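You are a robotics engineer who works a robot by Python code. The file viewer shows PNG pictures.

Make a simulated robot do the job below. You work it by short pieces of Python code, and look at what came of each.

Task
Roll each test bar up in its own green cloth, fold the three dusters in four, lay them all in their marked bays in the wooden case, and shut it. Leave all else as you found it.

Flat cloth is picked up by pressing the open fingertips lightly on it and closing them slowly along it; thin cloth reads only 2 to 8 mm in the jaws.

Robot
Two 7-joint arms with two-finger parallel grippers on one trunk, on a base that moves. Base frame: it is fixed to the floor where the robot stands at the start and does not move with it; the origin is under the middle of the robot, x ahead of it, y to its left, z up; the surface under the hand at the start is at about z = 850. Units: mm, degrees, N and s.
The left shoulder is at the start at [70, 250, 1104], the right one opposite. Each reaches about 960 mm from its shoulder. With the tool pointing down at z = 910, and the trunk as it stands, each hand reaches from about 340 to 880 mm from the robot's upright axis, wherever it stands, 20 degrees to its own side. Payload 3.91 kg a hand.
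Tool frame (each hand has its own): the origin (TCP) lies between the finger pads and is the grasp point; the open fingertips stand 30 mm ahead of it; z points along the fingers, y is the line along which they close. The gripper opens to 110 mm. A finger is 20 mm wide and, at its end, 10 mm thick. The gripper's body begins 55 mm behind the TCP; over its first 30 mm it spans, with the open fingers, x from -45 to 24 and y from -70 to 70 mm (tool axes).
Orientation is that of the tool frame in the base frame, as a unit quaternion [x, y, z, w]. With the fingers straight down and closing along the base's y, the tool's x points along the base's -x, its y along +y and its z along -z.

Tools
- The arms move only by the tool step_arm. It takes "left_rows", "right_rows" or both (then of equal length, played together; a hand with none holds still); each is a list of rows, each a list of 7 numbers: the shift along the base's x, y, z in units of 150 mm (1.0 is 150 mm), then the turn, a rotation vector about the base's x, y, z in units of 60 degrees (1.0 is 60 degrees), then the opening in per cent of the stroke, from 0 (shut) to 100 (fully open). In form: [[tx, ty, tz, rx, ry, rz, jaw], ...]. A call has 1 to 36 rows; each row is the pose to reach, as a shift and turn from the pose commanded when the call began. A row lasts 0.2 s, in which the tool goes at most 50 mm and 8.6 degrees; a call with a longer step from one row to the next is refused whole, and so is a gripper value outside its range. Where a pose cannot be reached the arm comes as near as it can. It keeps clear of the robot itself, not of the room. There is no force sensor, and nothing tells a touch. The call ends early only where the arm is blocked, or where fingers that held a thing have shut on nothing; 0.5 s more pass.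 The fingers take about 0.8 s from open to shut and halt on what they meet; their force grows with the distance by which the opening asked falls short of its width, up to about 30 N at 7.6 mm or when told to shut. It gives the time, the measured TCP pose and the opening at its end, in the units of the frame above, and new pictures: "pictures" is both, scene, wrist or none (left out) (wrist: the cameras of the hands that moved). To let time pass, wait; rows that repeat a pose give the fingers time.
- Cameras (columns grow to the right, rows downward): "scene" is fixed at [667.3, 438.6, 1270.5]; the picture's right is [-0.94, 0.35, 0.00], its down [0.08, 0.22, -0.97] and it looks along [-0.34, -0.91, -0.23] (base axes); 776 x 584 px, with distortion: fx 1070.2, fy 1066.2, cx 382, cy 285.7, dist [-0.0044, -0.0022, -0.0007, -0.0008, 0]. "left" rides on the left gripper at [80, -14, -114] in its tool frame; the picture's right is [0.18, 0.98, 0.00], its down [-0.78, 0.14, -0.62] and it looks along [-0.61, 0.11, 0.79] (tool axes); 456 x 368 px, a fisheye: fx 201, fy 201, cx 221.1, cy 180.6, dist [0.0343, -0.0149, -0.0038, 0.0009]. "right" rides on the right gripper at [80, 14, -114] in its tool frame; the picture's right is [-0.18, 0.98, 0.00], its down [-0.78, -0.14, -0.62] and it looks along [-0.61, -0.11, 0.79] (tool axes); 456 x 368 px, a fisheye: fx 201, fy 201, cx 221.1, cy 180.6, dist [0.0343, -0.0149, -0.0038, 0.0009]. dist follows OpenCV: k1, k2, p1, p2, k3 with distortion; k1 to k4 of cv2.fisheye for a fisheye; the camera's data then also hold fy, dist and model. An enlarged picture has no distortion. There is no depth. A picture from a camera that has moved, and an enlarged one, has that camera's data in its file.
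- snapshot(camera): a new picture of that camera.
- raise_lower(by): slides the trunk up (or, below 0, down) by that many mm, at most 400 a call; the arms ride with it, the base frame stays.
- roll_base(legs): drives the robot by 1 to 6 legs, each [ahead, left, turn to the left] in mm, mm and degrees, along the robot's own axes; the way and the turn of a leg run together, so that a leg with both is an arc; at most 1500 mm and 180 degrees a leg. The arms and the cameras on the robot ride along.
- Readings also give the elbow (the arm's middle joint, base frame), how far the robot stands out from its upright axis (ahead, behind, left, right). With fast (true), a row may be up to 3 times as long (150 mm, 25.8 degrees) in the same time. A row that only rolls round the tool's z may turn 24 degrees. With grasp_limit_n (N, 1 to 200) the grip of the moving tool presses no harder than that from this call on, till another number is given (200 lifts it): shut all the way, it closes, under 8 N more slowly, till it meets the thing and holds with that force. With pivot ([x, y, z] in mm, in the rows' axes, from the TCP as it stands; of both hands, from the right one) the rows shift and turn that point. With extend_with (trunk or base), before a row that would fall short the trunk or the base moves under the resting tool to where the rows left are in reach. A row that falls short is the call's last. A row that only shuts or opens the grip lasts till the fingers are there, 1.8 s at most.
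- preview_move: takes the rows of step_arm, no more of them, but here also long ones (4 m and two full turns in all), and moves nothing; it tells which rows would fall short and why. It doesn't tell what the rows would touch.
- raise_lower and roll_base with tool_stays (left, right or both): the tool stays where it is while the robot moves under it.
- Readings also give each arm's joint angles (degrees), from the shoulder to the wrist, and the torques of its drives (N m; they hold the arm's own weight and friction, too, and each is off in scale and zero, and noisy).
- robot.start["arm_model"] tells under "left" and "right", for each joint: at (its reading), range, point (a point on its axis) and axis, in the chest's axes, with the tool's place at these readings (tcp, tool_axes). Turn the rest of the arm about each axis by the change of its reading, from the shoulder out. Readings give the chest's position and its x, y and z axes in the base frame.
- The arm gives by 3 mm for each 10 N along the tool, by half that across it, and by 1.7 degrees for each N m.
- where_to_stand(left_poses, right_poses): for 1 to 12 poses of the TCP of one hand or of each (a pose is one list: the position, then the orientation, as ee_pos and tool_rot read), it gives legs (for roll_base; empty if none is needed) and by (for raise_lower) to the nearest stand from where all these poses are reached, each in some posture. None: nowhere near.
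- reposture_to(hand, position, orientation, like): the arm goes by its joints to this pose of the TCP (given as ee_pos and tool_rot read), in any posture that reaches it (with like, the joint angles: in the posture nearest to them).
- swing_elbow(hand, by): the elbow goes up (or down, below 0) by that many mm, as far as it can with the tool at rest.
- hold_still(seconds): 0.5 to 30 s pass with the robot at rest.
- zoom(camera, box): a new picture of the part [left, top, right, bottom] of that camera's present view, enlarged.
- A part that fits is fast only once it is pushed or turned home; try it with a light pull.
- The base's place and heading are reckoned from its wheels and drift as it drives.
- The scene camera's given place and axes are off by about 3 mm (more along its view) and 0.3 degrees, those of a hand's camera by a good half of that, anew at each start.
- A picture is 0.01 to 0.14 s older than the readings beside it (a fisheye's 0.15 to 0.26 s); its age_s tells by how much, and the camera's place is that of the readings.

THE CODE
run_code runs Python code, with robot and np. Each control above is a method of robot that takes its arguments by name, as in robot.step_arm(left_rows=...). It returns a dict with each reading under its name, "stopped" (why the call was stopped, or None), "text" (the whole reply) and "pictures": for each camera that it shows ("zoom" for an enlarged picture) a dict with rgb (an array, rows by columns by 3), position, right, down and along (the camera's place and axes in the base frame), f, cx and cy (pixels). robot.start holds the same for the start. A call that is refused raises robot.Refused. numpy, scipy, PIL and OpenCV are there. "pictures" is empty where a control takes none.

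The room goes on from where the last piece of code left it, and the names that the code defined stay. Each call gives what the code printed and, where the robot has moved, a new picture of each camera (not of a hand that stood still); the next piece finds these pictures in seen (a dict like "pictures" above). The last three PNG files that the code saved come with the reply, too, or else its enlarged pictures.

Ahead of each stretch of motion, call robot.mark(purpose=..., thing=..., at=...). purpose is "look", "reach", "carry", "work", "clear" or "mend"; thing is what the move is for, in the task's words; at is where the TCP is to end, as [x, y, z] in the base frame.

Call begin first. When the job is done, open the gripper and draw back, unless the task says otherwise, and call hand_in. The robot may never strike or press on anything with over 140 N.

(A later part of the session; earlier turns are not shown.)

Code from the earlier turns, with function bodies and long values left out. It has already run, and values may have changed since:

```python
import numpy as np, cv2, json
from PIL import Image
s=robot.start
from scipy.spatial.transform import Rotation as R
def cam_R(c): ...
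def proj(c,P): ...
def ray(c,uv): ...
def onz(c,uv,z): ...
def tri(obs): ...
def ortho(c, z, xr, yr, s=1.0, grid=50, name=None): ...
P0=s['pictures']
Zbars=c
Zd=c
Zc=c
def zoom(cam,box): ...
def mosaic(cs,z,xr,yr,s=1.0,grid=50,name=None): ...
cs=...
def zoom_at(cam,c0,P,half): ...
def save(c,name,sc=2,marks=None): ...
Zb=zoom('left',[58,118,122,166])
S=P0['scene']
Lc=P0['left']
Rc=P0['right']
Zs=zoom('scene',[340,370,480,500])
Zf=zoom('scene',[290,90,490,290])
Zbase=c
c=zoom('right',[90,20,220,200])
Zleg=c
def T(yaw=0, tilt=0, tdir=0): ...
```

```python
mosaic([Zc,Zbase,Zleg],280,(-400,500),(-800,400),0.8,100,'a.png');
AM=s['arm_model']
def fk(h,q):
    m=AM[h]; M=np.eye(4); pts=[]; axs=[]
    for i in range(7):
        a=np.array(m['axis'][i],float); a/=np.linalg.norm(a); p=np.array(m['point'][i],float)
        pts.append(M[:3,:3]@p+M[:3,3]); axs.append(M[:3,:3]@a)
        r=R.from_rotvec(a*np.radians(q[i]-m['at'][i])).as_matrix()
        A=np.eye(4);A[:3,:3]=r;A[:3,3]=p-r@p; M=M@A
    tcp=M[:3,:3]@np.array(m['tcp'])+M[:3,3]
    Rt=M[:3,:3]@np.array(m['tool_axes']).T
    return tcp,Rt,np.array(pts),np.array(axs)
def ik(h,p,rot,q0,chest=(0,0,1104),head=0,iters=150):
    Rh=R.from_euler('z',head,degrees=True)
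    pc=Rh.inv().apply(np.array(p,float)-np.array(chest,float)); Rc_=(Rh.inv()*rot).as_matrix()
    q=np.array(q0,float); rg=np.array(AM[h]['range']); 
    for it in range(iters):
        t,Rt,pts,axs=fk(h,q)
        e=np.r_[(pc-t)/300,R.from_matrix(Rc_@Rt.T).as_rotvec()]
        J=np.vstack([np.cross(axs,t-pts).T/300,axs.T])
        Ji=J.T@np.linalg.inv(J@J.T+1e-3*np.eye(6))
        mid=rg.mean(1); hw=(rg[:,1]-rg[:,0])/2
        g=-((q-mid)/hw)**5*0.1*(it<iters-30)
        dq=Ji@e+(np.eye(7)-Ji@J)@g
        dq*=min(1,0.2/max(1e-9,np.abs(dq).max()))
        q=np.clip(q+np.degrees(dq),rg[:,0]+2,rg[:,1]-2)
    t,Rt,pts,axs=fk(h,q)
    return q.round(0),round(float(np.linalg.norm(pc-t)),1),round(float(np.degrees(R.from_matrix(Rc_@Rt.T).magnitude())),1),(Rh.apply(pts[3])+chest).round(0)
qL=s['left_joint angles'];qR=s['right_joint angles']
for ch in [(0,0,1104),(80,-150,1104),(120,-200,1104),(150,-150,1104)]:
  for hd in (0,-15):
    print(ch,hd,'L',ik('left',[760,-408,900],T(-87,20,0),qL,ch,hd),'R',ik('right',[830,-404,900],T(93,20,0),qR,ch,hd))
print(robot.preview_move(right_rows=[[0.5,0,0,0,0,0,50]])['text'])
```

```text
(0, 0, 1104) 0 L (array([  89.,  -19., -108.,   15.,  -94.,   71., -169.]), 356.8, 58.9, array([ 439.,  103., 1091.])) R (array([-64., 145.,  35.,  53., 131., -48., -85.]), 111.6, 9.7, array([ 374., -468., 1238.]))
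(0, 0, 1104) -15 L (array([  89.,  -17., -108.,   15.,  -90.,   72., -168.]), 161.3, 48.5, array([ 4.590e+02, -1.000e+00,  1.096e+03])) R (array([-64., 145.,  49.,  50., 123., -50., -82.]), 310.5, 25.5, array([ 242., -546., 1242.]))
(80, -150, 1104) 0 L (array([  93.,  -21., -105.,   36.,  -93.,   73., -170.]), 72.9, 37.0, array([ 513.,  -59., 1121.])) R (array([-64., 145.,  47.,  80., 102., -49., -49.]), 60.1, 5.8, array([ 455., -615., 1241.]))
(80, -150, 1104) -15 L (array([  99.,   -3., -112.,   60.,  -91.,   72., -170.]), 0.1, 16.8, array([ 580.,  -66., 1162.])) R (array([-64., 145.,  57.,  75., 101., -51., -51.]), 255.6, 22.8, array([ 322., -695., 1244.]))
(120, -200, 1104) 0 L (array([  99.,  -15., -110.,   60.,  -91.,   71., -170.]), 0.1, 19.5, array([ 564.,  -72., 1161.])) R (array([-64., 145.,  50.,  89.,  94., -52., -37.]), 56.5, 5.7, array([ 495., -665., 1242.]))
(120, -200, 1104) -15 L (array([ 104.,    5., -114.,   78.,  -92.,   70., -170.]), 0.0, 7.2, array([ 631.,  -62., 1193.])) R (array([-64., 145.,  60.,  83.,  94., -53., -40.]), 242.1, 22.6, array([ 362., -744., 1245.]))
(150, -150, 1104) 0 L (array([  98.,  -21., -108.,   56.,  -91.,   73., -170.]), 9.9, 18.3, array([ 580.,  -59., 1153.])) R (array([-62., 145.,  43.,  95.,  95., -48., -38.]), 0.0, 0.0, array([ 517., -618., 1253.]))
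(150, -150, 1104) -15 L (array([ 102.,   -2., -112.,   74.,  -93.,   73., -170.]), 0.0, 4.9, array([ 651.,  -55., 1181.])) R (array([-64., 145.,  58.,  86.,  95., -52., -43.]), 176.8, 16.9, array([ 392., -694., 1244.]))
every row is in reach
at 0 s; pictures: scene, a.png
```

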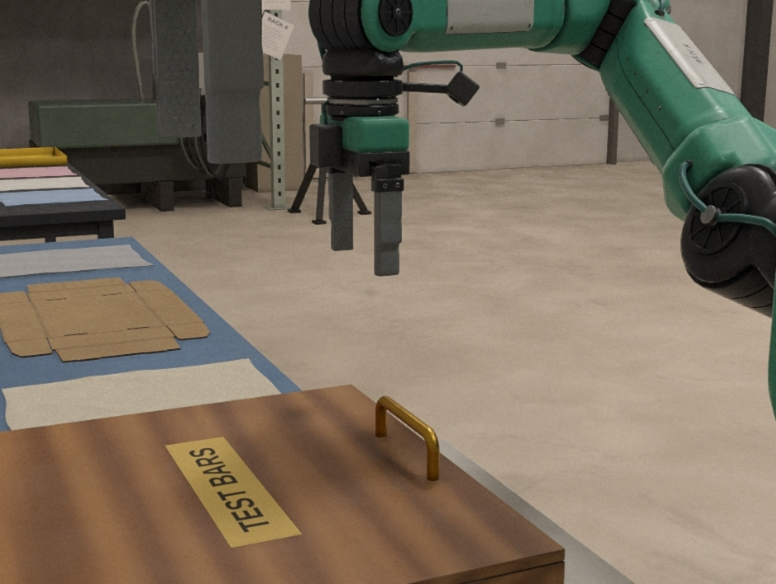

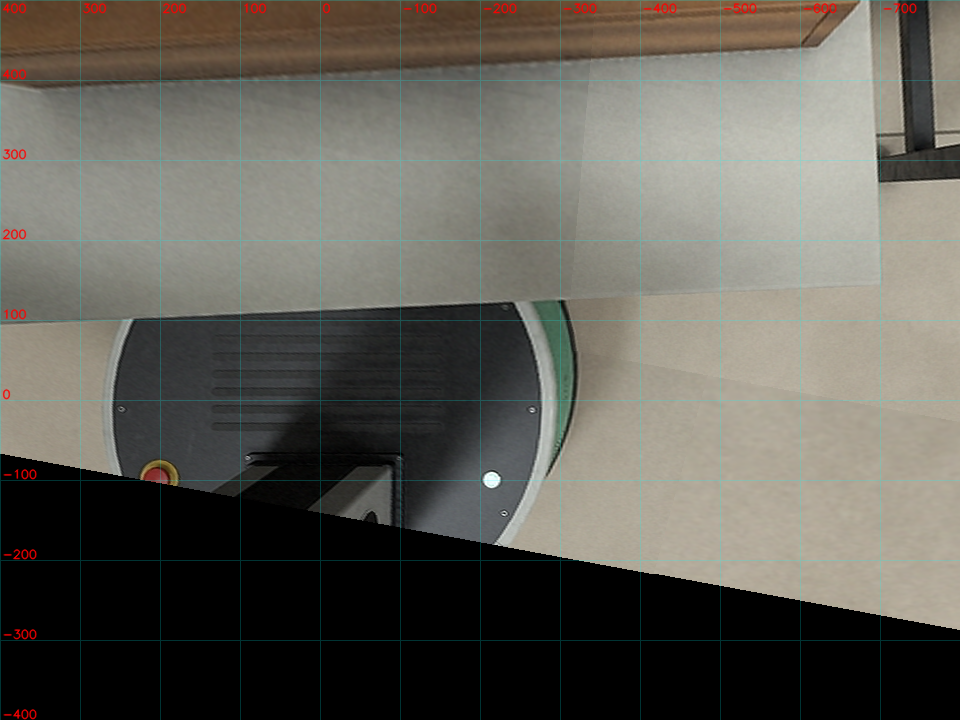

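```python
ST={'last':s,'cmd':{}}
def sync(r,hands=('left','right')):
    for h in hands: ST['cmd'][h]=[np.array(r[h+'_ee_pos'],float),R.from_quat(r[h+'_tool_rot']),ST['cmd'].get(h,[0,0,110.])[2]]
sync(s)
def show(r):
    print('t',r['time_s'],'stopped',r['stopped'],'base',r['robot x, y, heading'],'chest z',r['chest position'][2])
    for h in ('left','right'):
        c=ST['cmd'][h]
        print(' ',h,r[h+'_ee_pos'],'err',(np.array(r[h+'_ee_pos'])-c[0]).round(1),'rot err %.1f'%np.degrees((R.from_quat(r[h+'_tool_rot'])*c[1].inv()).magnitude()),'w',r[h+'_width'],'q',np.round(r[h+'_joint angles']).astype(int).tolist(),'elb',np.round(r[h+'_elbow']).astype(int).tolist())
def leg_to(x,y,hd,frm=None):
    x0,y0,h0=frm if frm is not None else ST['last']['robot x, y, heading']
    d=R.from_euler('z',-h0,degrees=True).apply([x-x0,y-y0,0])[:2]; th=np.radians(hd-h0)
    if abs(th)>1e-4:
        V=np.array([[np.sin(th),-(1-np.cos(th))],[1-np.cos(th),np.sin(th)]])/th; d=np.linalg.solve(V,d)
    return [float(d[0]),float(d[1]),float(hd-h0)]
def drive(*targets,**kw):
    legs=[];frm=None
    for t in targets: legs.append(leg_to(*t,frm=frm)); frm=t
    r=robot.roll_base(legs=legs,**kw); ST['last']=r; sync(r); show(r); return r
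print(fk('left',qR)[0],fk('left',qR)[1].round(2))
robot.mark(purpose='reach',thing='test bars',at=[680,-337,1246])
r=drive((130,-150,-15)); print(r['text'])
```

```text
[345.42893825 456.9743752   -5.98129993] [[-1.   -0.   -0.01]
 [-0.    1.   -0.  ]
 [ 0.01 -0.   -1.  ]]
t 2.2 stopped None base [133.3, -152.5, -15.1] chest z 1103.6
  left [678.9, -338.5, 1247.3] err [0. 0. 0.] rot err 0.0 w 110.0 q [134, 4, -108, 65, -45, 98, -123] elb [548, 6, 1376]
  right [350.0, -683.5, 1096.0] err [0. 0. 0.] rot err 0.0 w 110.0 q [24, 120, -9, 125, 122, -89, 26] elb [-18, -733, 1289]
time_s: 2.2
left_ee_pos: [678.9, -338.5, 1247.3]
left_tool_rot: [0.125, 0.992, 0.002, -0.002]
left_width: 110.0
left_joint angles: [133.7, 4.3, -108.1, 64.9, -45.2, 97.8, -122.7]
left_joint torques: [23.6, 4.34, 5.88, -5.86, -0.08, -0.16, 0.01]
left_elbow: [548.0, 6.0, 1375.9]
right_ee_pos: [350.0, -683.5, 1096.0]
right_tool_rot: [0.133, 0.991, 0.003, -0.006]
right_width: 110.0
right_joint angles: [24.1, 119.5, -9.3, 124.9, 122.0, -88.6, 25.8]
right_joint torques: [4.6, 16.58, 6.98, -5.1, -0.05, 0.09, 0.12]
right_elbow: [-17.7, -733.1, 1289.0]
trunk travel left (down, up): [-539.0, 401.0]
robot x, y, heading: [133.3, -152.5, -15.1]
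stands out: [630.0, 290.0, 340.0, 690.0]
chest position: [131.5, -153.9, 1103.6]
chest axes: [[0.9657, -0.2598, -0.0026], [0.2598, 0.9657, 0.0016], [0.0021, -0.0022, 1.0]]
at 2 s; pictures: scene, right, left
```

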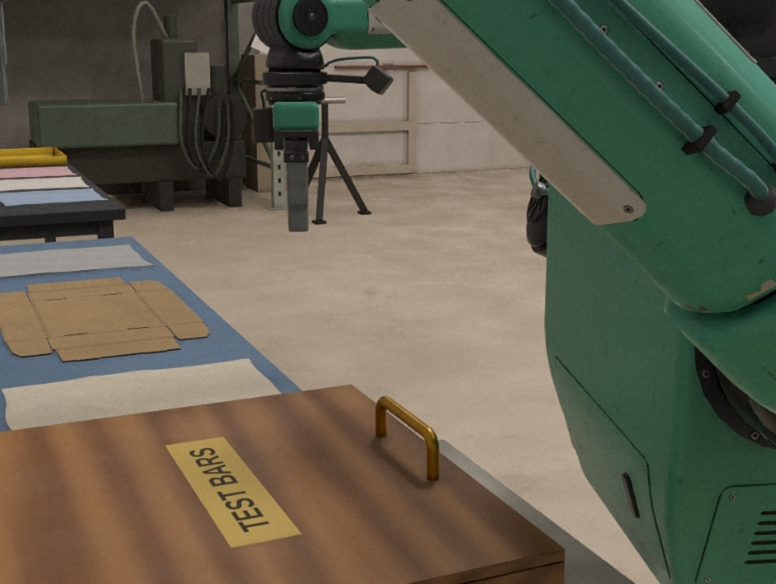

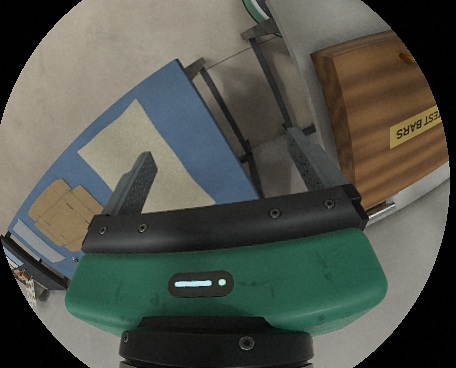

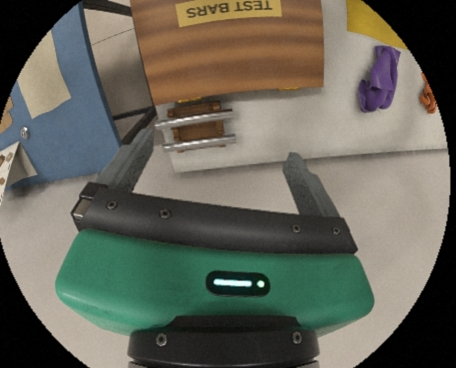

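```python
Zb2=zoom('left',[150,88,245,165]); print(Zb2['f']); save(Zb2,'a.png',2)
Zb3=zoom('right',[355,185,410,235]); save(Zb3,'b.png',2)
```

```text
872.4
at 2 s; pictures: a.png, b.png
```

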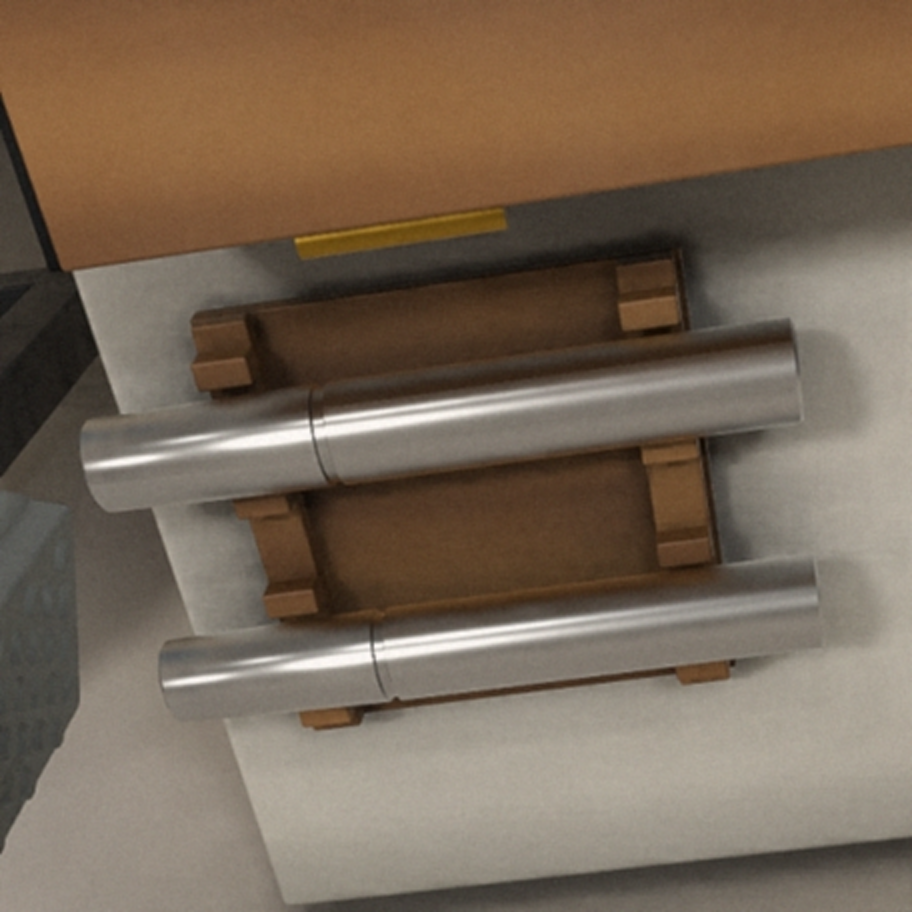

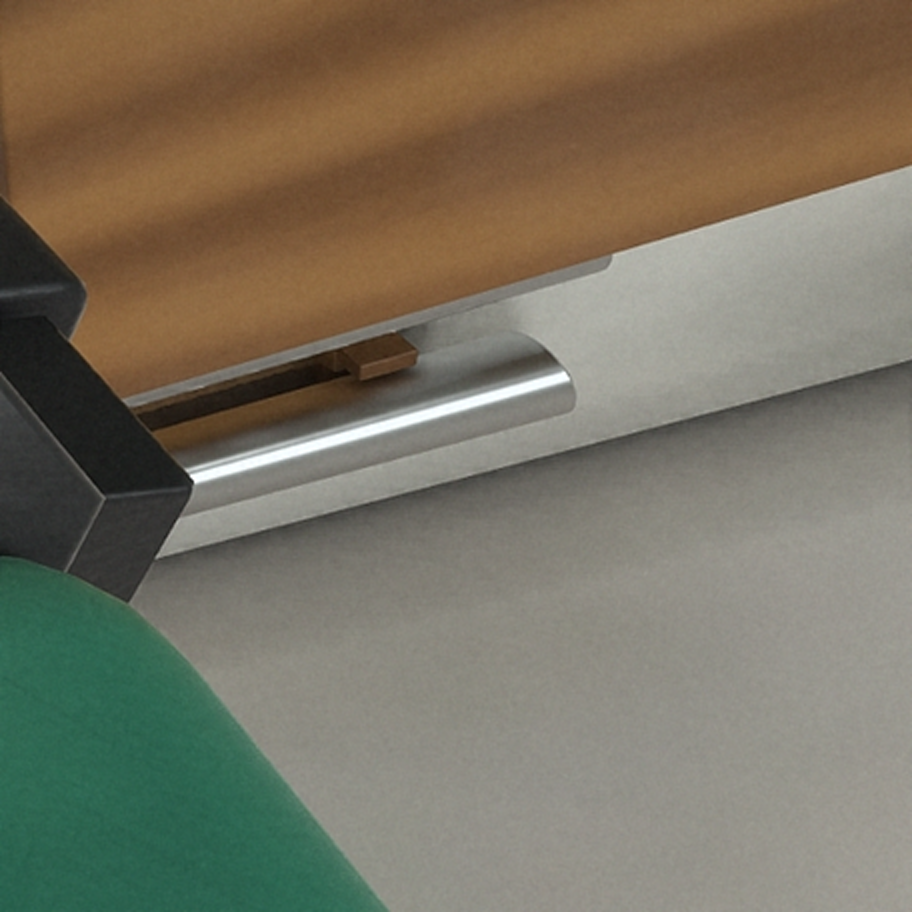

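```python
H=lambda u,v:(u/2-.25,v/2-.25)
print('near left end',tri([(Zb,H(797,442)),(Zb2,H(797,370))]))
print('near right end',tri([(Zb,H(70,358)),(Zb2,H(102,465))]))
print('far right end',tri([(Zb,H(182,570)),(Zb2,H(180,680))]))
print('far left end',tri([(Zb,H(843,636)),(Zb2,H(817,602))]),tri([(Zb3,H(548,373)),(Zb2,H(817,602))]))
print('table corner',tri([(Zb,H(388,788)),(Zb2,H(285,903))]))
for z in (880,886):
  print(z,onz(Zb2,[H(791,319),H(802,421),H(93,420),H(112,511),H(813,558),H(822,646),H(170,640),H(188,720)],z).round(1))
print(onz(Zb2,[H(60,270),H(910,146),H(298,248),H(505,219)],931).round(1))
```

```text
near left end (array([ 763.1, -313.2,  878.5]), array([0.4, 0.4]))
near right end (array([ 772.4, -509.7,  885.8]), array([0.6, 0.6]))
far right end (array([ 840.7, -504.8,  885.4]), array([0.6, 0.6]))
far left end (array([ 832.1, -309.9,  878.2]), array([0.9, 0.9])) (array([ 835.1, -307.4,  870.8]), array([2.1, 2. ]))
table corner (array([ 954.8, -504.6,  843.3]), array([0.6, 0.6]))
880 [[ 748.3 -314.2  880. ]
 [ 776.6 -312.2  880. ]
 [ 761.9 -510.2  880. ]
 [ 788.5 -512.2  880. ]
 [ 817.9 -310.2  880. ]
 [ 846.7 -308.3  880. ]
 [ 830.2 -505.9  880. ]
 [ 857.8 -507.2  880. ]]
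886 [[ 746.4 -314.5  886. ]
 [ 774.3 -312.4  886. ]
 [ 759.8 -508.   886. ]
 [ 786.1 -510.   886. ]
 [ 815.1 -310.5  886. ]
 [ 843.6 -308.6  886. ]
 [ 827.3 -503.7  886. ]
 [ 854.6 -505.   886. ]]
[[ 708.4 -489.1  931. ]
 [ 695.6 -287.7  931. ]
 [ 707.5 -431.7  931. ]
 [ 704.6 -382.1  931. ]]
at 2 s; pictures: none, as the robot has not moved
```

```python
from scipy.interpolate import PchipInterpolator, CubicHermiteSpline
from scipy.spatial.transform import Slerp
def path(h,wps,v=38,om=7.0):
    p0,r0,w0=ST['cmd'][h]; P=[np.array(p0,float)];Rs=[r0];W=[w0];N=[]
    for wp in wps:
        wp=list(wp)+[None]*(4-len(wp))
        p=P[-1] if wp[0] is None else np.array(wp[0],float); r=Rs[-1] if wp[1] is None else wp[1]; w=W[-1] if wp[2] is None else wp[2]
        n=wp[3] or max(1,int(np.ceil(max(np.linalg.norm(p-P[-1])/v,np.degrees((r*Rs[-1].inv()).magnitude())/om))))
        P.append(p);Rs.append(r);W.append(w);N.append(n)
    P=np.array(P); A=np.r_[0,np.cumsum([np.degrees((Rs[i+1]*Rs[i].inv()).magnitude())+1e-6 for i in range(len(N))])]
    for it in range(60):
        t=np.r_[0,np.cumsum(N)]; tt=np.arange(0,t[-1]+1)
        Y=np.c_[P,A]
        if len(N)>1: d=PchipInterpolator(t,Y).derivative()(t)
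        else: d=np.zeros_like(Y)
        d[0]=0.5*(Y[1]-Y[0])/N[0]; d[-1]=0.3*(Y[-1]-Y[-2])/N[-1]
        Z=CubicHermiteSpline(t,Y,d)(tt)
        sp=np.linalg.norm(np.diff(Z[:,:3],axis=0),axis=1); sa=np.abs(np.diff(Z[:,3]))
        bad=np.where((sp>49)|(sa>8.5))[0]
        if len(bad)==0: break
        N[int(np.searchsorted(t,bad[0]+0.5))-1]+=1
    rr=Slerp(A,R.concatenate(Rs))(np.clip(Z[:,3],0,A[-1])); ww=np.interp(tt,t,W)
    return [(Z[i,:3],rr[i],ww[i]) for i in range(1,len(tt))]
def to_rows(h,poses):
    p0,r0,_=ST['cmd'][h]
    return [[float(x) for x in np.r_[(p-p0)/150,np.degrees((r*r0.inv()).as_rotvec())/60,np.clip(w/1.1,0,100)]] for p,r,w in poses]
def play(pl=None,pr=None,check=False,quiet=False,**kw):
    ps={h:list(p) for h,p in (('left',pl),('right',pr)) if p}
    n=max(len(p) for p in ps.values())
    for h in ps: ps[h]+= [ps[h][-1]]*(n-len(ps[h]))
    if check:
        k=max(1,int(np.ceil(n/36)))
        print(n,'rows:',robot.preview_move(**{h+'_rows':to_rows(h,p[::-1][::k][::-1]) for h,p in ps.items()})['text']); return
    for i in range(0,n,36):
        r=robot.step_arm(**{h+'_rows':to_rows(h,p[i:i+36]) for h,p in ps.items()},**kw); ST['last']=r
        for h,p in ps.items(): ST['cmd'][h]=list(p[i:i+36][-1])
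        if r['stopped']:
            print(r['text']); show(r); sync(r,list(ps)); return r
    if not quiet: show(r)
    return r
def move(left=None,right=None,v=38,om=7.0,**kw):
    return play(path('left',left,v,om) if left else None,path('right',right,v,om) if right else None,**kw)
barN=np.array([768,-411,882.]); barF=np.array([837.5,-407.5,882.])
L1=[(barN+[0,0,95],T(93.5),52)]
R1=[([520,-700,1110],T(-55),80),([680,-680,1090],T(-86.5),52)]
move(L1,R1,check=True)
move(L1+[(barN+[0,0,19],)],R1,check=True)
```

```text
17 rows: every row is in reach
20 rows: every row is in reach
at 2 s; pictures: scene
```

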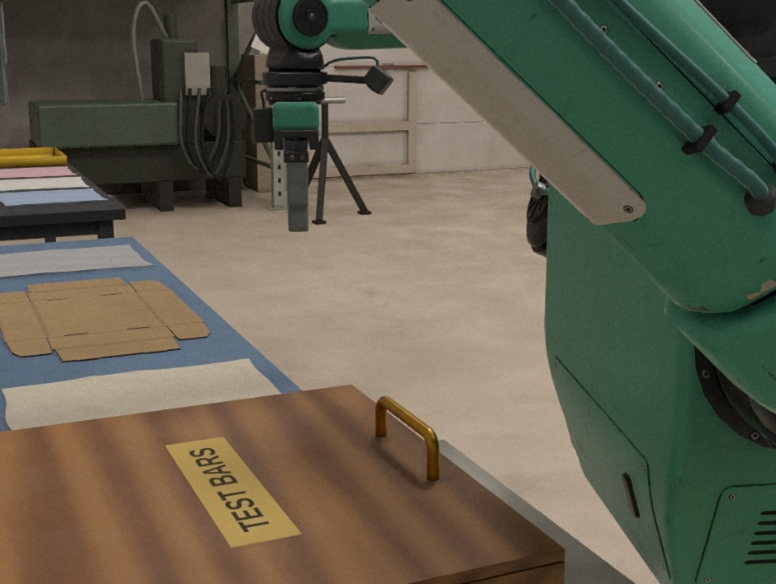

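```python
robot.mark(purpose='reach',thing='test bar',at=[768,-411,901])
R1=[([700,-700,1080],T(-86.5),52,15)]
r=move(L1,R1,pictures='wrist')
CL=r['pictures']['left'];CR=r['pictures']['right']
zl=zoom_at('left',CL,barN,90); save(zl,'a.png',2,marks=[barN,barN+[6,-98,0],barN+[-6,98,0],barF])
zr=zoom_at('right',CR,(barN+barF)/2,45); save(zr,'b.png',2,marks=[barN,barN+[6,-98,0],barN+[-6,98,0],barF,barF+[6,-98,0],barF+[-6,98,0]])
```

```text
t 6.7 stopped None base [133.3, -152.4, -15.1] chest z 1104.0
  left [766.9, -410.2, 977.2] err [-1.1  0.8  0.2] rot err 0.4 w 52.1 q [114, -7, -126, 57, -48, 75, -22] elb [598, -87, 1254]
  right [699.1, -699.2, 1080.4] err [-0.9  0.8  0.4] rot err 0.1 w 52.1 q [-50, 143, 42, 70, 126, -83, 90] elb [325, -699, 1305]
Traceback (most recent call last):
  File "code12", line 7, in <module>
    zr=zoom_at('right',CR,(barN+barF)/2,45); save(zr,'b.png',2,marks=[barN,barN+[6,-98,0],barN+[-6,98,0],barF,barF+[6,-98,0],barF+[-6,98,0]])
  File "code5", line 7, in zoom_at
    return zoom(cam,b)
  File "code4", line 4, in zoom
    return robot.zoom(camera=cam,box=[int(round(b)) for b in box])['pictures']['zoom']
           ~~~~~~~~~~^^^^^^^^^^^^^^^^^^^^^^^^^^^^^^^^^^^^^^^^^^^^^
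Refused: -29 is not a number from 0 to 368
at 7 s; pictures: scene, right, left, a.png
```

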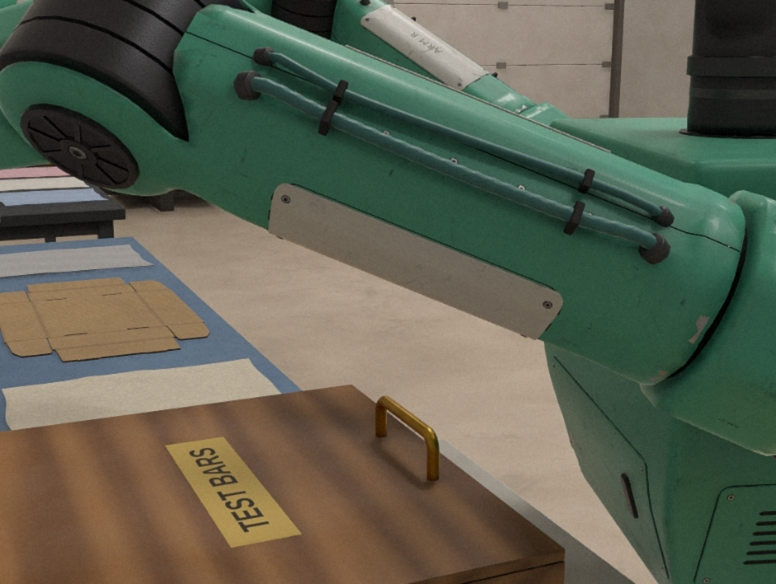

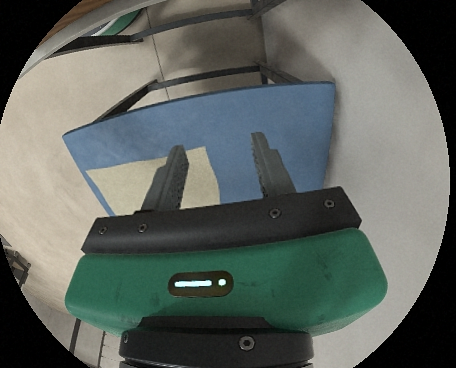

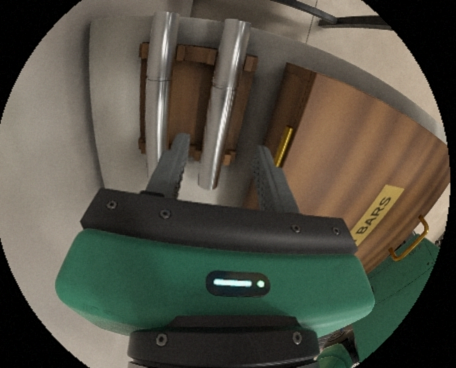

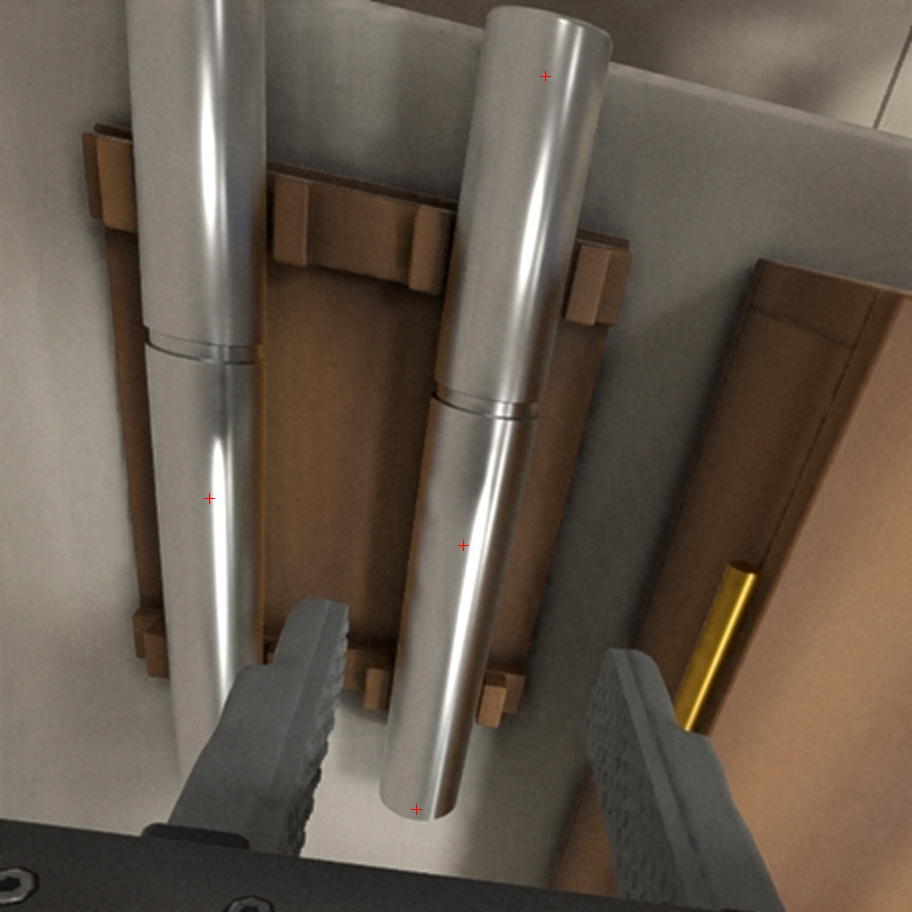

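```python
def zoom_at(cam,c0,P,half):
    uv=proj(c0,P)[0]; h,w=c0['rgb'].shape[:2]
    u=np.clip(uv[0],5,w-5);v=np.clip(uv[1],5,h-5)
    return zoom(cam,[max(0,u-half),max(0,v-half),min(w,u+half),min(h,v+half)])
print('right end',tri([(zl,H(549,27)),(Zb2,H(102,465))]),tri([(zl,H(549,27)),(Zb,H(70,358))]))
print('left end',tri([(zl,H(419,797)),(Zb2,H(797,370))]),tri([(zl,H(419,797)),(Zb,H(797,442))]))
print('groove',tri([(zl,H(487,398)),(Zb2,H(325,437))]),tri([(zl,H(205,340)),(Zb2,H(386,657))]))
print('case back right bottom',onz(zl,[H(760,261)],847))
print('rack corner',tri([(zl,H(628,241)),(Zb2,H(198,313))]))
for z in (878,882,886): print(z,onz(zl,[H(487,15),H(611,42),H(381,793),H(458,803)],z).round(1).tolist())
```

```text
right end (array([ 776.1, -515.4,  873.6]), array([2., 2.])) (array([ 775.3, -516.1,  879.8]), array([0.2, 0.2]))
left end (array([ 762.4, -313.4,  876.4]), array([1.1, 1.1])) (array([ 762.7, -314.3,  877.6]), array([1.2, 1.2]))
groove (array([ 771.2, -447.5,  878. ]), array([1.1, 1.1])) (array([ 842.7, -443.2,  873.6]), array([1.1, 1.1]))
case back right bottom [[ 706.20143119 -491.10814847  847.        ]]
rack corner (array([ 743.2, -485.2,  847.2]), array([2.3, 2.3]))
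878 [[787.5, -515.2, 878.0], [762.3, -517.3, 878.0], [775.3, -314.0, 878.0], [747.4, -315.9, 878.0]]
882 [[787.5, -514.7, 882.0], [762.7, -516.8, 882.0], [775.5, -317.2, 882.0], [748.1, -319.1, 882.0]]
886 [[787.4, -514.2, 886.0], [763.1, -516.3, 886.0], [775.7, -320.5, 886.0], [748.8, -322.4, 886.0]]
at 7 s; pictures: none, as the robot has not moved
```

```python
barN=np.array([769,-415,877.]); barF=np.array([839,-411,877.])
robot.mark(purpose='reach',thing='test bar',at=[769,-415,896])
r=move([(barN+[0,0,19],None,52,5),(None,None,0,1)])
print(r['left_joint torques'])
if r['left_width']>20:
    robot.mark(purpose='carry',thing='test bar',at=[740,-380,1010])
    r=move([(barN+[0,0,70],None,0,4),([750,-390,1010],None,0,3)],pictures='wrist'); print(r['left_joint torques'])
```

```text
t 8.9 stopped None base [133.3, -152.3, -15.0] chest z 1104.5
  left [768.8, -413.3, 896.0] err [-0.2  1.7  0. ] rot err 0.4 w 27.9 q [106, -7, -125, 56, -55, 70, -19] elb [615, -91, 1201]
  right [699.2, -699.2, 1081.4] err [-0.8  0.8  1.4] rot err 0.1 w 52.1 q [-50, 143, 42, 70, 126, -83, 90] elb [325, -699, 1305]
[29.15, 1.28, 6.39, -5.36, 0.06, -0.49, 0.01]
t 10.8 stopped None base [133.3, -152.4, -15.1] chest z 1103.0
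  left [749.9, -389.0, 1010.6] err [-0.1  1.   0.6] rot err 0.1 w 27.9 q [117, -2, -121, 64, -51, 77, -17] elb [601, -52, 1277]
  right [700.0, -699.8, 1080.7] err [0.  0.2 0.7] rot err 0.1 w 52.1 q [-50, 143, 42, 70, 126, -83, 89] elb [324, -699, 1304]
[33.02, 4.82, 8.28, -7.87, -0.07, -0.09, -0.06]
at 11 s; pictures: scene, left
```

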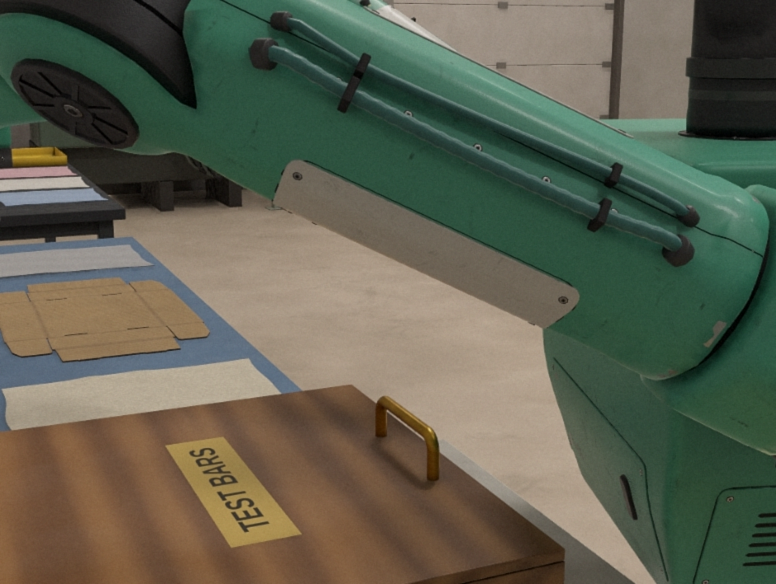

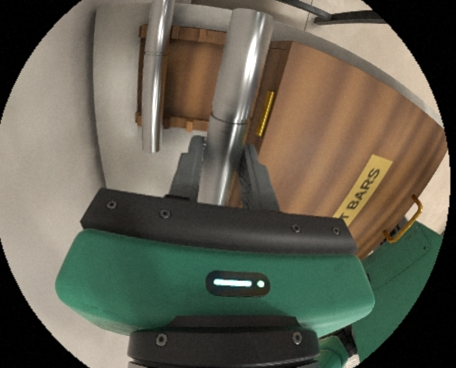

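```python
robot.mark(purpose='reach',thing='second test bar',at=[839,-411,896])
L1=[([616,-126,1010],T(75),0,9)]
R1=[([790,-560,1040],None,52,5),(barF+[0,0,90],None,52,6)]
r=move(L1,R1,pictures='wrist')
CL=r['pictures']['left'];CR=r['pictures']['right']
zr=zoom_at('right',CR,barF,100); save(zr,'a.png',2,marks=[barF,barF+[6,-100,0],barF+[-6,100,0]])
```

```text
t 12.8 stopped None base [133.3, -152.4, -15.0] chest z 1103.6
  left [687.9, -269.2, 1010.9] err [  71.9 -143.2    0.9] rot err 10.3 w 27.9 q [126, 15, -122, 95, -56, 69, -16] elb [597, 73, 1323]
  right [751.3, -620.6, 1060.8] err [ -87.7 -209.6   93.8] rot err 0.2 w 52.1 q [-66, 146, 69, 67, 111, -91, 101] elb [382, -693, 1238]
at 13 s; pictures: scene, right, left, a.png
```

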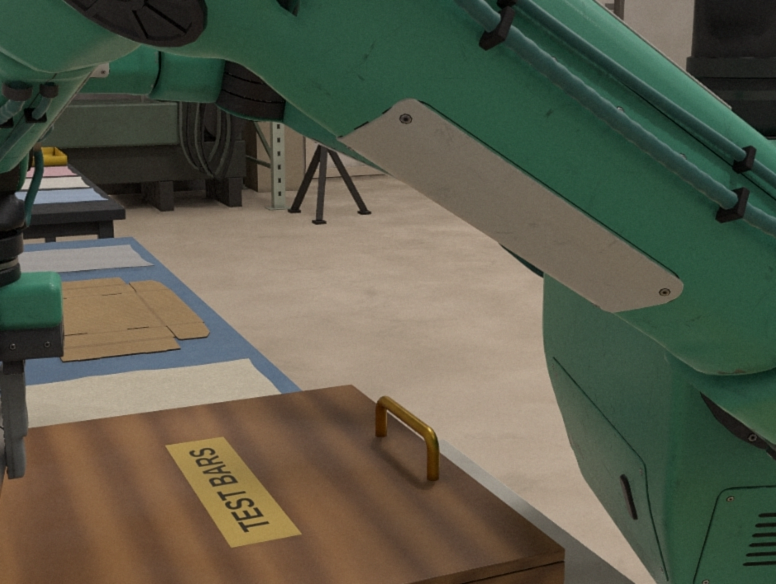

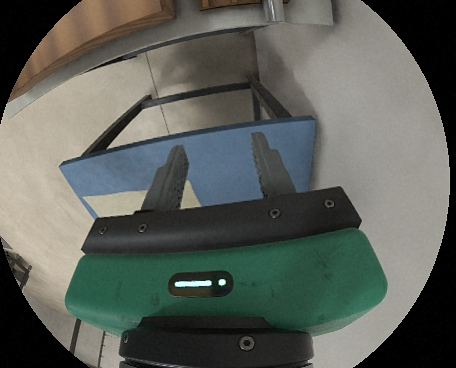

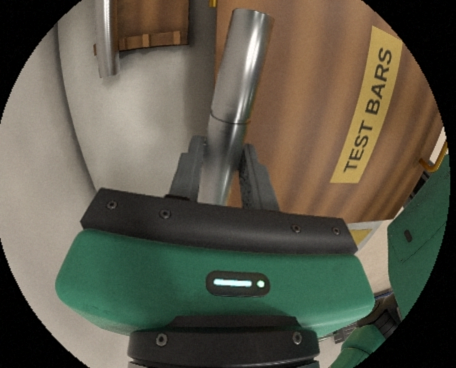

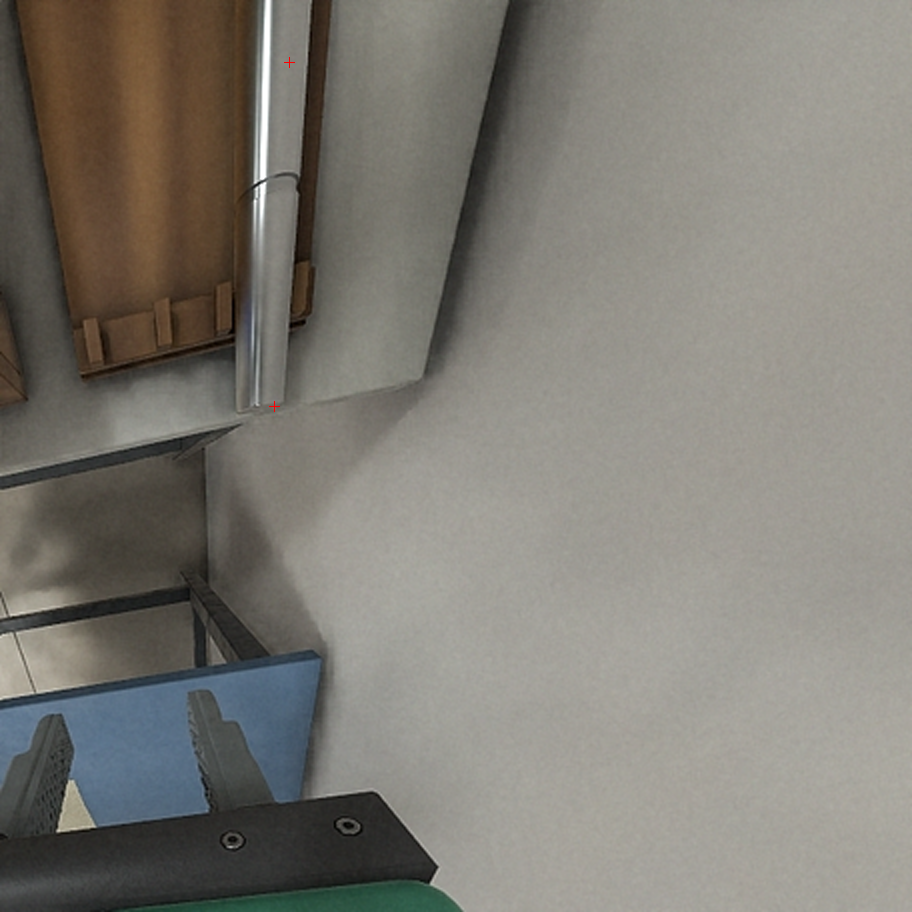

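```python
print(r['text'])
sync(r)
ch=r['chest position']; hd=r['robot x, y, heading'][2]
q0=np.array(r['right_joint angles'])
def wpos(h,q,ch,hd):
    t,Rt,pts,_=fk(h,q); Rh=R.from_euler('z',hd,degrees=True); return (Rh.apply(t)+ch).round(0),(Rh.apply(Rt[:,2])).round(2),(Rh.apply(pts[3])+ch).round(0)
for tgt in ([720,-480,1060],[780,-430,1040]):
  for seed in ([110,30,-110,70,110,-80,100],[80,40,-70,70,110,-80,100]):
    q1=ik('right',tgt,T(-86.5),seed,ch,hd); print(tgt,q1)
for a in np.linspace(0,1,7): print(wpos('right',q0*(1-a)+q1[0]*a,ch,hd))
print(robot.preview_move(right_rows=to_rows('right',[(barF+[0,0,90],T(-86.5),52)]))['text'])
```

```text
time_s: 12.8
left_ee_pos: [687.9, -269.2, 1010.9]
left_tool_rot: [-0.678, 0.736, 0.001, 0.001]
left_width: 27.9
left_joint angles: [125.7, 15.2, -122.0, 95.2, -55.5, 69.4, -16.0]
left_joint torques: [28.97, 1.75, 9.81, -6.96, -0.08, -0.08, -0.01]
left_elbow: [597.0, 73.2, 1323.0]
right_ee_pos: [751.3, -620.6, 1060.8]
right_tool_rot: [0.685, 0.729, -0.001, 0.001]
right_width: 52.1
right_joint angles: [-65.7, 146.1, 68.8, 67.1, 110.8, -91.3, 101.1]
right_joint torques: [25.56, 3.64, 7.65, -3.67, 0.09, 0.02, 0.06]
right_elbow: [382.1, -693.2, 1237.9]
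right hand out of reach, approached as far as the arm can: row 4 (row 4: joint 1, 2 at its end (1 is at the shoulder); short by 41.0 mm and 0.0 degrees)
left joints allow a turn about the tool's z of: [160.0, -210.0]
right joints allow a turn about the tool's z of: [70.0, -270.0]
trunk travel left (down, up): [-539.0, 401.0]
robot x, y, heading: [133.3, -152.4, -15.0]
stands out: [780.0, 290.0, 420.0, 540.0]
chest position: [134.5, -153.8, 1103.6]
chest axes: [[0.9657, -0.2596, -0.0053], [0.2596, 0.9657, 0.0008], [0.0049, -0.0022, 1.0]]
[720, -480, 1060] (array([110.,  31., -99.,  82., 107., -93., 122.]), 0.0, 0.0, array([ 408., -678., 1222.]))
[720, -480, 1060] (array([110.,  31., -99.,  82., 107., -93., 122.]), 0.0, 0.0, array([ 408., -679., 1222.]))
[780, -430, 1040] (array([105.,  20., -97.,  69., 104., -93., 120.]), 0.0, 0.0, array([ 462., -619., 1204.]))
[780, -430, 1040] (array([105.,  20., -97.,  69., 104., -93., 120.]), 0.0, 0.0, array([ 462., -619., 1203.]))
(array([ 749., -618., 1068.]), array([ 0.01, -0.01, -1.  ]), array([ 385., -692., 1240.]))
(array([ 574., -885., 1166.]), array([ 0.1 , -0.14, -0.99]), array([ 204., -760., 1288.]))
(array([  395., -1005.,  1081.]), array([ 0.18,  0.03, -0.98]), array([  68., -793., 1203.]))
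(array([ 407., -966.,  907.]), array([ 0.26,  0.35, -0.9 ]), array([  67., -803., 1062.]))
(array([ 578., -804.,  839.]), array([ 0.16,  0.57, -0.8 ]), array([ 198., -787.,  984.]))
(array([ 729., -594.,  915.]), array([-0.02,  0.48, -0.87]), array([ 367., -730., 1040.]))
(array([ 781., -432., 1039.]), array([ 0.01,  0.  , -1.  ]), array([ 462., -620., 1202.]))
right hand would fall short: row 1 (row 1: joint 1, 2 at its end (1 is at the shoulder); short by 242.0 mm and 0.0 degrees; another posture of the arm reaches the last pose; with extend_with the robot looks for a place from which the rows are in reach)
at 13 s; pictures: scene
```

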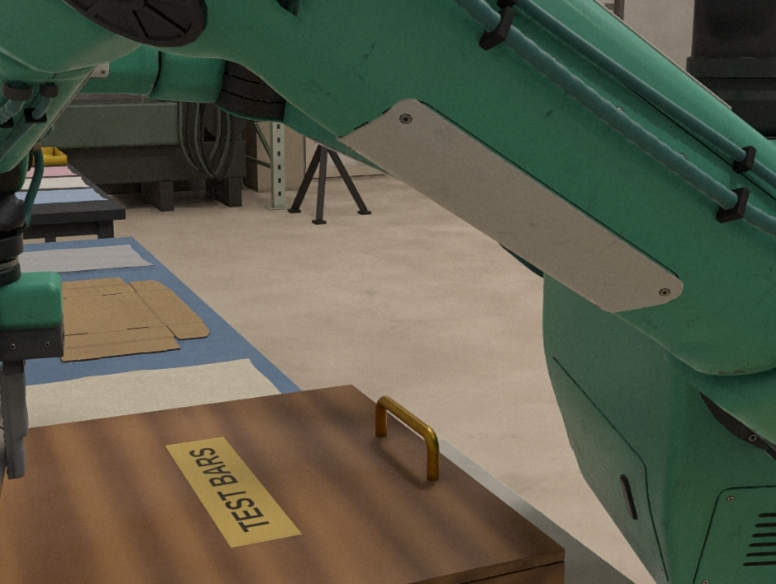

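```python
def ik2(h,p,rot,q0,chest,head,iters=60):
    Rh=R.from_euler('z',head,degrees=True)
    pc=Rh.inv().apply(np.array(p,float)-np.array(chest,float)); Rc_=(Rh.inv()*rot).as_matrix()
    q=np.array(q0,float); rg=np.array(AM[h]['range'])
    for it in range(iters):
        t,Rt,pts,axs=fk(h,q)
        e=np.r_[(pc-t)/300,R.from_matrix(Rc_@Rt.T).as_rotvec()]
        if np.abs(e).max()<1e-3: return q
        J=np.vstack([np.cross(axs,t-pts).T/300,axs.T])
        dq=J.T@np.linalg.solve(J@J.T+1e-3*np.eye(6),e); dq*=min(1,0.3/max(1e-9,np.abs(dq).max()))
        q=np.clip(q+np.degrees(dq),rg[:,0]+3,rg[:,1]-3)
    return None
pA=wpos('right',q0,ch,hd)[0]
res=[]
for x in (350,400,450,500,550,600):
  for y in (-800,-720,-640,-560):
    for z in (1060,1150):
      for j1 in (0,30,60,90,120):
        q1=ik2('right',[x,y,z],T(-86.5),[j1,65,-j1+10,110,115,-90,100],ch,hd)
        if q1 is None or q1[1]>82: continue
        Ps=np.array([wpos('right',q0*(1-a)+q1*a,ch,hd)[0] for a in np.linspace(0,1,11)])
        d=Ps[-1]-Ps[0]; tt=np.clip((Ps-Ps[0])@d/(d@d),0,1); dev=np.linalg.norm(Ps-Ps[0]-tt[:,None]*d,axis=1).max()
        sink=min(Ps[0,2],Ps[-1,2])-Ps[:,2].min()
        L=np.linalg.norm(np.diff(Ps,axis=0),axis=1).sum()+np.linalg.norm(Ps[-1]-barF-[0,0,90])
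        res.append((round(L),x,y,z,round(dev),sink,q1.round(0).tolist(),wpos('right',q1,ch,hd)[2].tolist()))
for t in sorted([t for t in res if t[4]<190 and t[5]<45])[:10]: print(t)
print(sorted(res,key=lambda t:t[4])[:4])
```

```text
[(1373, 450, -720, 1060, 239, np.float64(17.0), [101.0, 81.0, -80.0, 112.0, 100.0, -109.0, 105.0], [113.0, -810.0, 1125.0]), (1572, 450, -800, 1060, 251, np.float64(44.0), [129.0, 82.0, -112.0, 101.0, 99.0, -106.0, 91.0], [94.0, -807.0, 1147.0]), (1478, 500, -800, 1060, 253, np.float64(35.0), [100.0, 75.0, -80.0, 94.0, 94.0, -109.0, 91.0], [150.0, -810.0, 1129.0]), (1477, 450, -720, 1060, 269, np.float64(39.0), [130.0, 80.0, -112.0, 112.0, 103.0, -104.0, 104.0], [102.0, -807.0, 1156.0])]
at 13 s; pictures: none, as the robot has not moved
```

```python
def play(pl=None,pr=None,check=False,quiet=False,force=False,**kw):
    ps={h:list(p) for h,p in (('left',pl),('right',pr)) if p}
    n=max(len(p) for p in ps.values())
    for h in ps: ps[h]+= [ps[h][-1]]*(n-len(ps[h]))
    k=max(1,int(np.ceil(n/36)))
    pv=robot.preview_move(**{h+'_rows':to_rows(h,p[::-1][::k][::-1]) for h,p in ps.items()})['text']
    if check: print(n,'rows:',pv); return
    if 'every row is in reach' not in pv and not force: raise RuntimeError('preview: '+pv)
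    for i in range(0,n,36):
        r=robot.step_arm(**{h+'_rows':to_rows(h,p[i:i+36]) for h,p in ps.items()},**kw); ST['last']=r
        for h,p in ps.items(): ST['cmd'][h]=list(p[i:i+36][-1])
        if r['stopped'] or 'out of reach' in r['text']:
            print(r['text']); show(r); sync(r,list(ps)); raise RuntimeError('move ended early')
    if not quiet: show(r)
    return r
robot.mark(purpose='carry',thing='test bar',at=[616,-126,1010])
r=move([([616,-126,1010],T(75),0,5)])
robot.mark(purpose='reach',thing='second test bar',at=[839,-411,896])
for tgt,like in (([730,-480,1060],[110,31,-99,82,107,-93,122]),([620,-600,1060],[105,55,-90,100,105,-100,115]),([520,-680,1060],[100,72,-80,105,100,-105,108]),([430,-720,1060],[95,80,-75,115,100,-108,105])):
    try:
        r=robot.reposture_to(hand='right',position=tgt,orientation=T(-86.5).as_quat().tolist(),like=like); ST['last']=r; sync(r,['right']); print(tgt,r['text']); break
    except robot.Refused as e: print(tgt,'refused',e)
```

```text
t 14.5 stopped None base [133.3, -152.4, -15.1] chest z 1103.9
  left [616.9, -125.4, 1011.0] err [0.9 0.6 1. ] rot err 0.4 w 27.9 q [135, 35, -126, 121, -61, 68, -22] elb [556, 219, 1333]
  right [751.6, -620.1, 1060.7] err [ 0.3  0.5 -0.1] rot err 0.0 w 52.1 q [-66, 146, 69, 67, 111, -91, 101] elb [383, -693, 1238]
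[730, -480, 1060] time_s: 22.6
left_ee_pos: [616.4, -124.8, 1010.2]
left_tool_rot: [-0.606, 0.795, -0.001, -0.001]
left_width: 27.9
left_joint angles: [135.0, 35.5, -126.2, 121.5, -61.5, 67.8, -21.6]
left_joint torques: [22.29, -3.17, 9.07, -5.88, -0.1, -0.1, -0.02]
left_elbow: [556.1, 220.0, 1332.1]
right_ee_pos: [730.1, -480.3, 1060.3]
right_tool_rot: [0.685, 0.728, -0.001, 0.0]
right_width: 52.1
right_joint angles: [107.9, 29.8, -95.8, 80.2, 104.5, -95.7, 121.7]
right_joint torques: [24.69, -0.57, 8.73, -2.63, 0.04, 0.09, 0.07]
right_elbow: [412.8, -675.1, 1210.9]
trunk travel left (down, up): [-539.0, 401.0]
robot x, y, heading: [133.3, -152.4, -15.1]
stands out: [730.0, 290.0, 550.0, 510.0]
chest position: [134.3, -152.5, 1103.6]
chest axes: [[0.9657, -0.2597, -0.0047], [0.2597, 0.9657, -0.0002], [0.0046, -0.001, 1.0]]
at 23 s; pictures: scene, right, left
```

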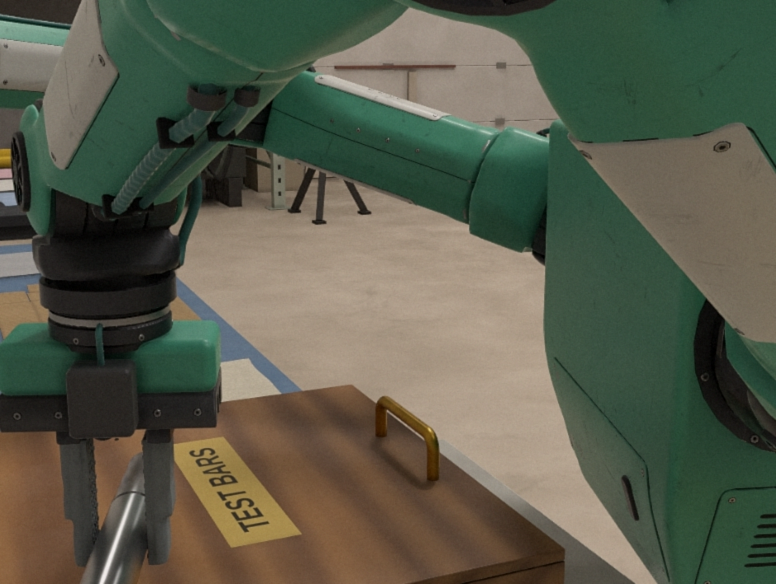

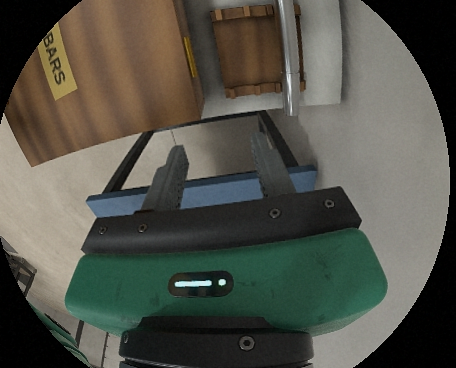

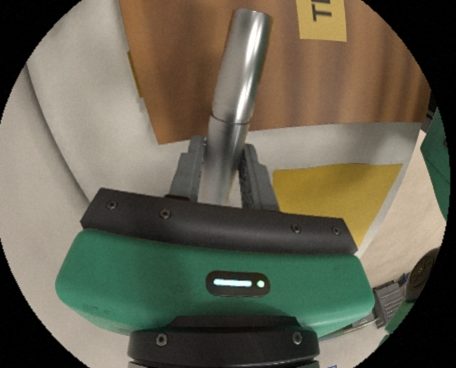

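```python
CR=robot.snapshot(camera='right')['pictures']['right']
zr2=zoom('right',[225,0,335,125]); save(zr2,'a.png',2,marks=[barF,barF+[6,-100,0],barF+[-6,100,0]])
zs=zoom('scene',[30,420,230,584]); save(zs,'b.png',1)
```

```text
at 23 s; pictures: a.png, b.png
```

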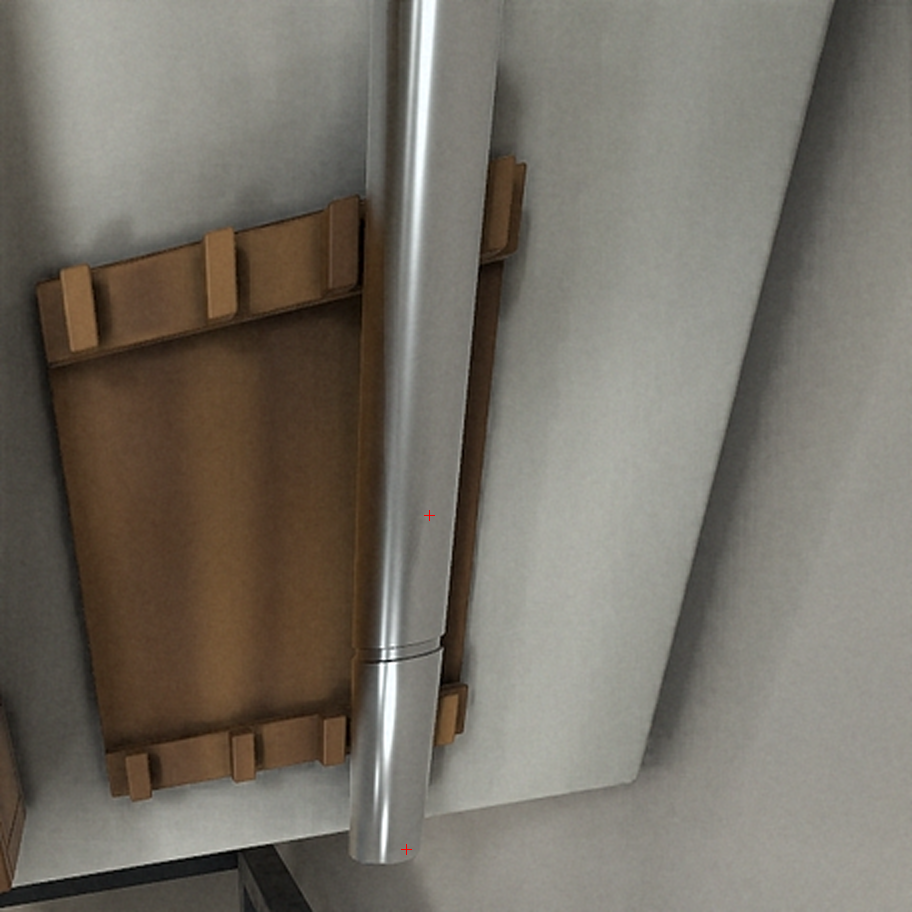

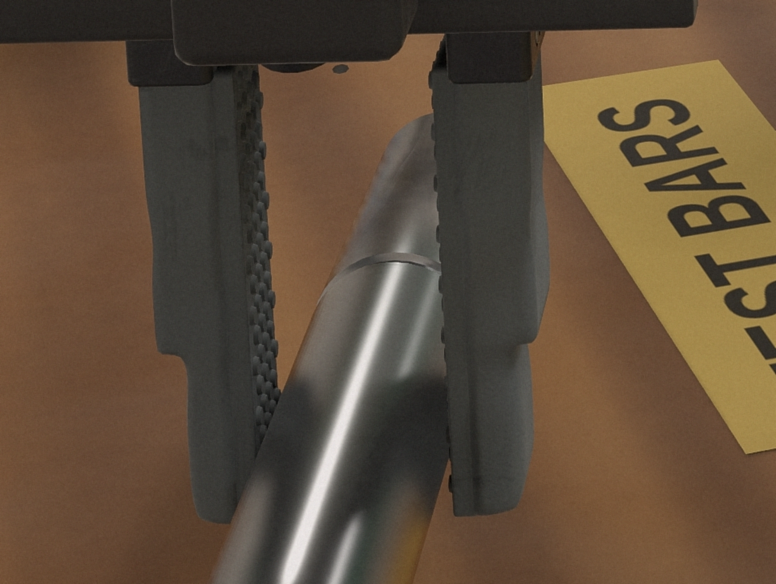

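```python
robot.mark(purpose='reach',thing='second test bar',at=[834,-411,896])
r=move(right=[([833,-411,965],None,52,6)],pictures='wrist')
CR=r['pictures']['right']
zr3=zoom('right',[120,0,320,200]); save(zr3,'a.png',2,marks=[barF,barF+[6,-100,0],barF+[-6,100,0]])
```

```text
t 24.3 stopped None base [133.3, -152.4, -15.1] chest z 1104.0
  left [616.3, -124.3, 1010.3] err [0.3 1.7 0.3] rot err 0.4 w 27.9 q [135, 36, -126, 122, -62, 68, -22] elb [555, 220, 1333]
  right [832.8, -410.3, 964.3] err [-0.2  0.7 -0.7] rot err 0.1 w 52.1 q [98, 12, -98, 56, 100, -89, 116] elb [495, -572, 1159]
at 24 s; pictures: scene, right, a.png
```

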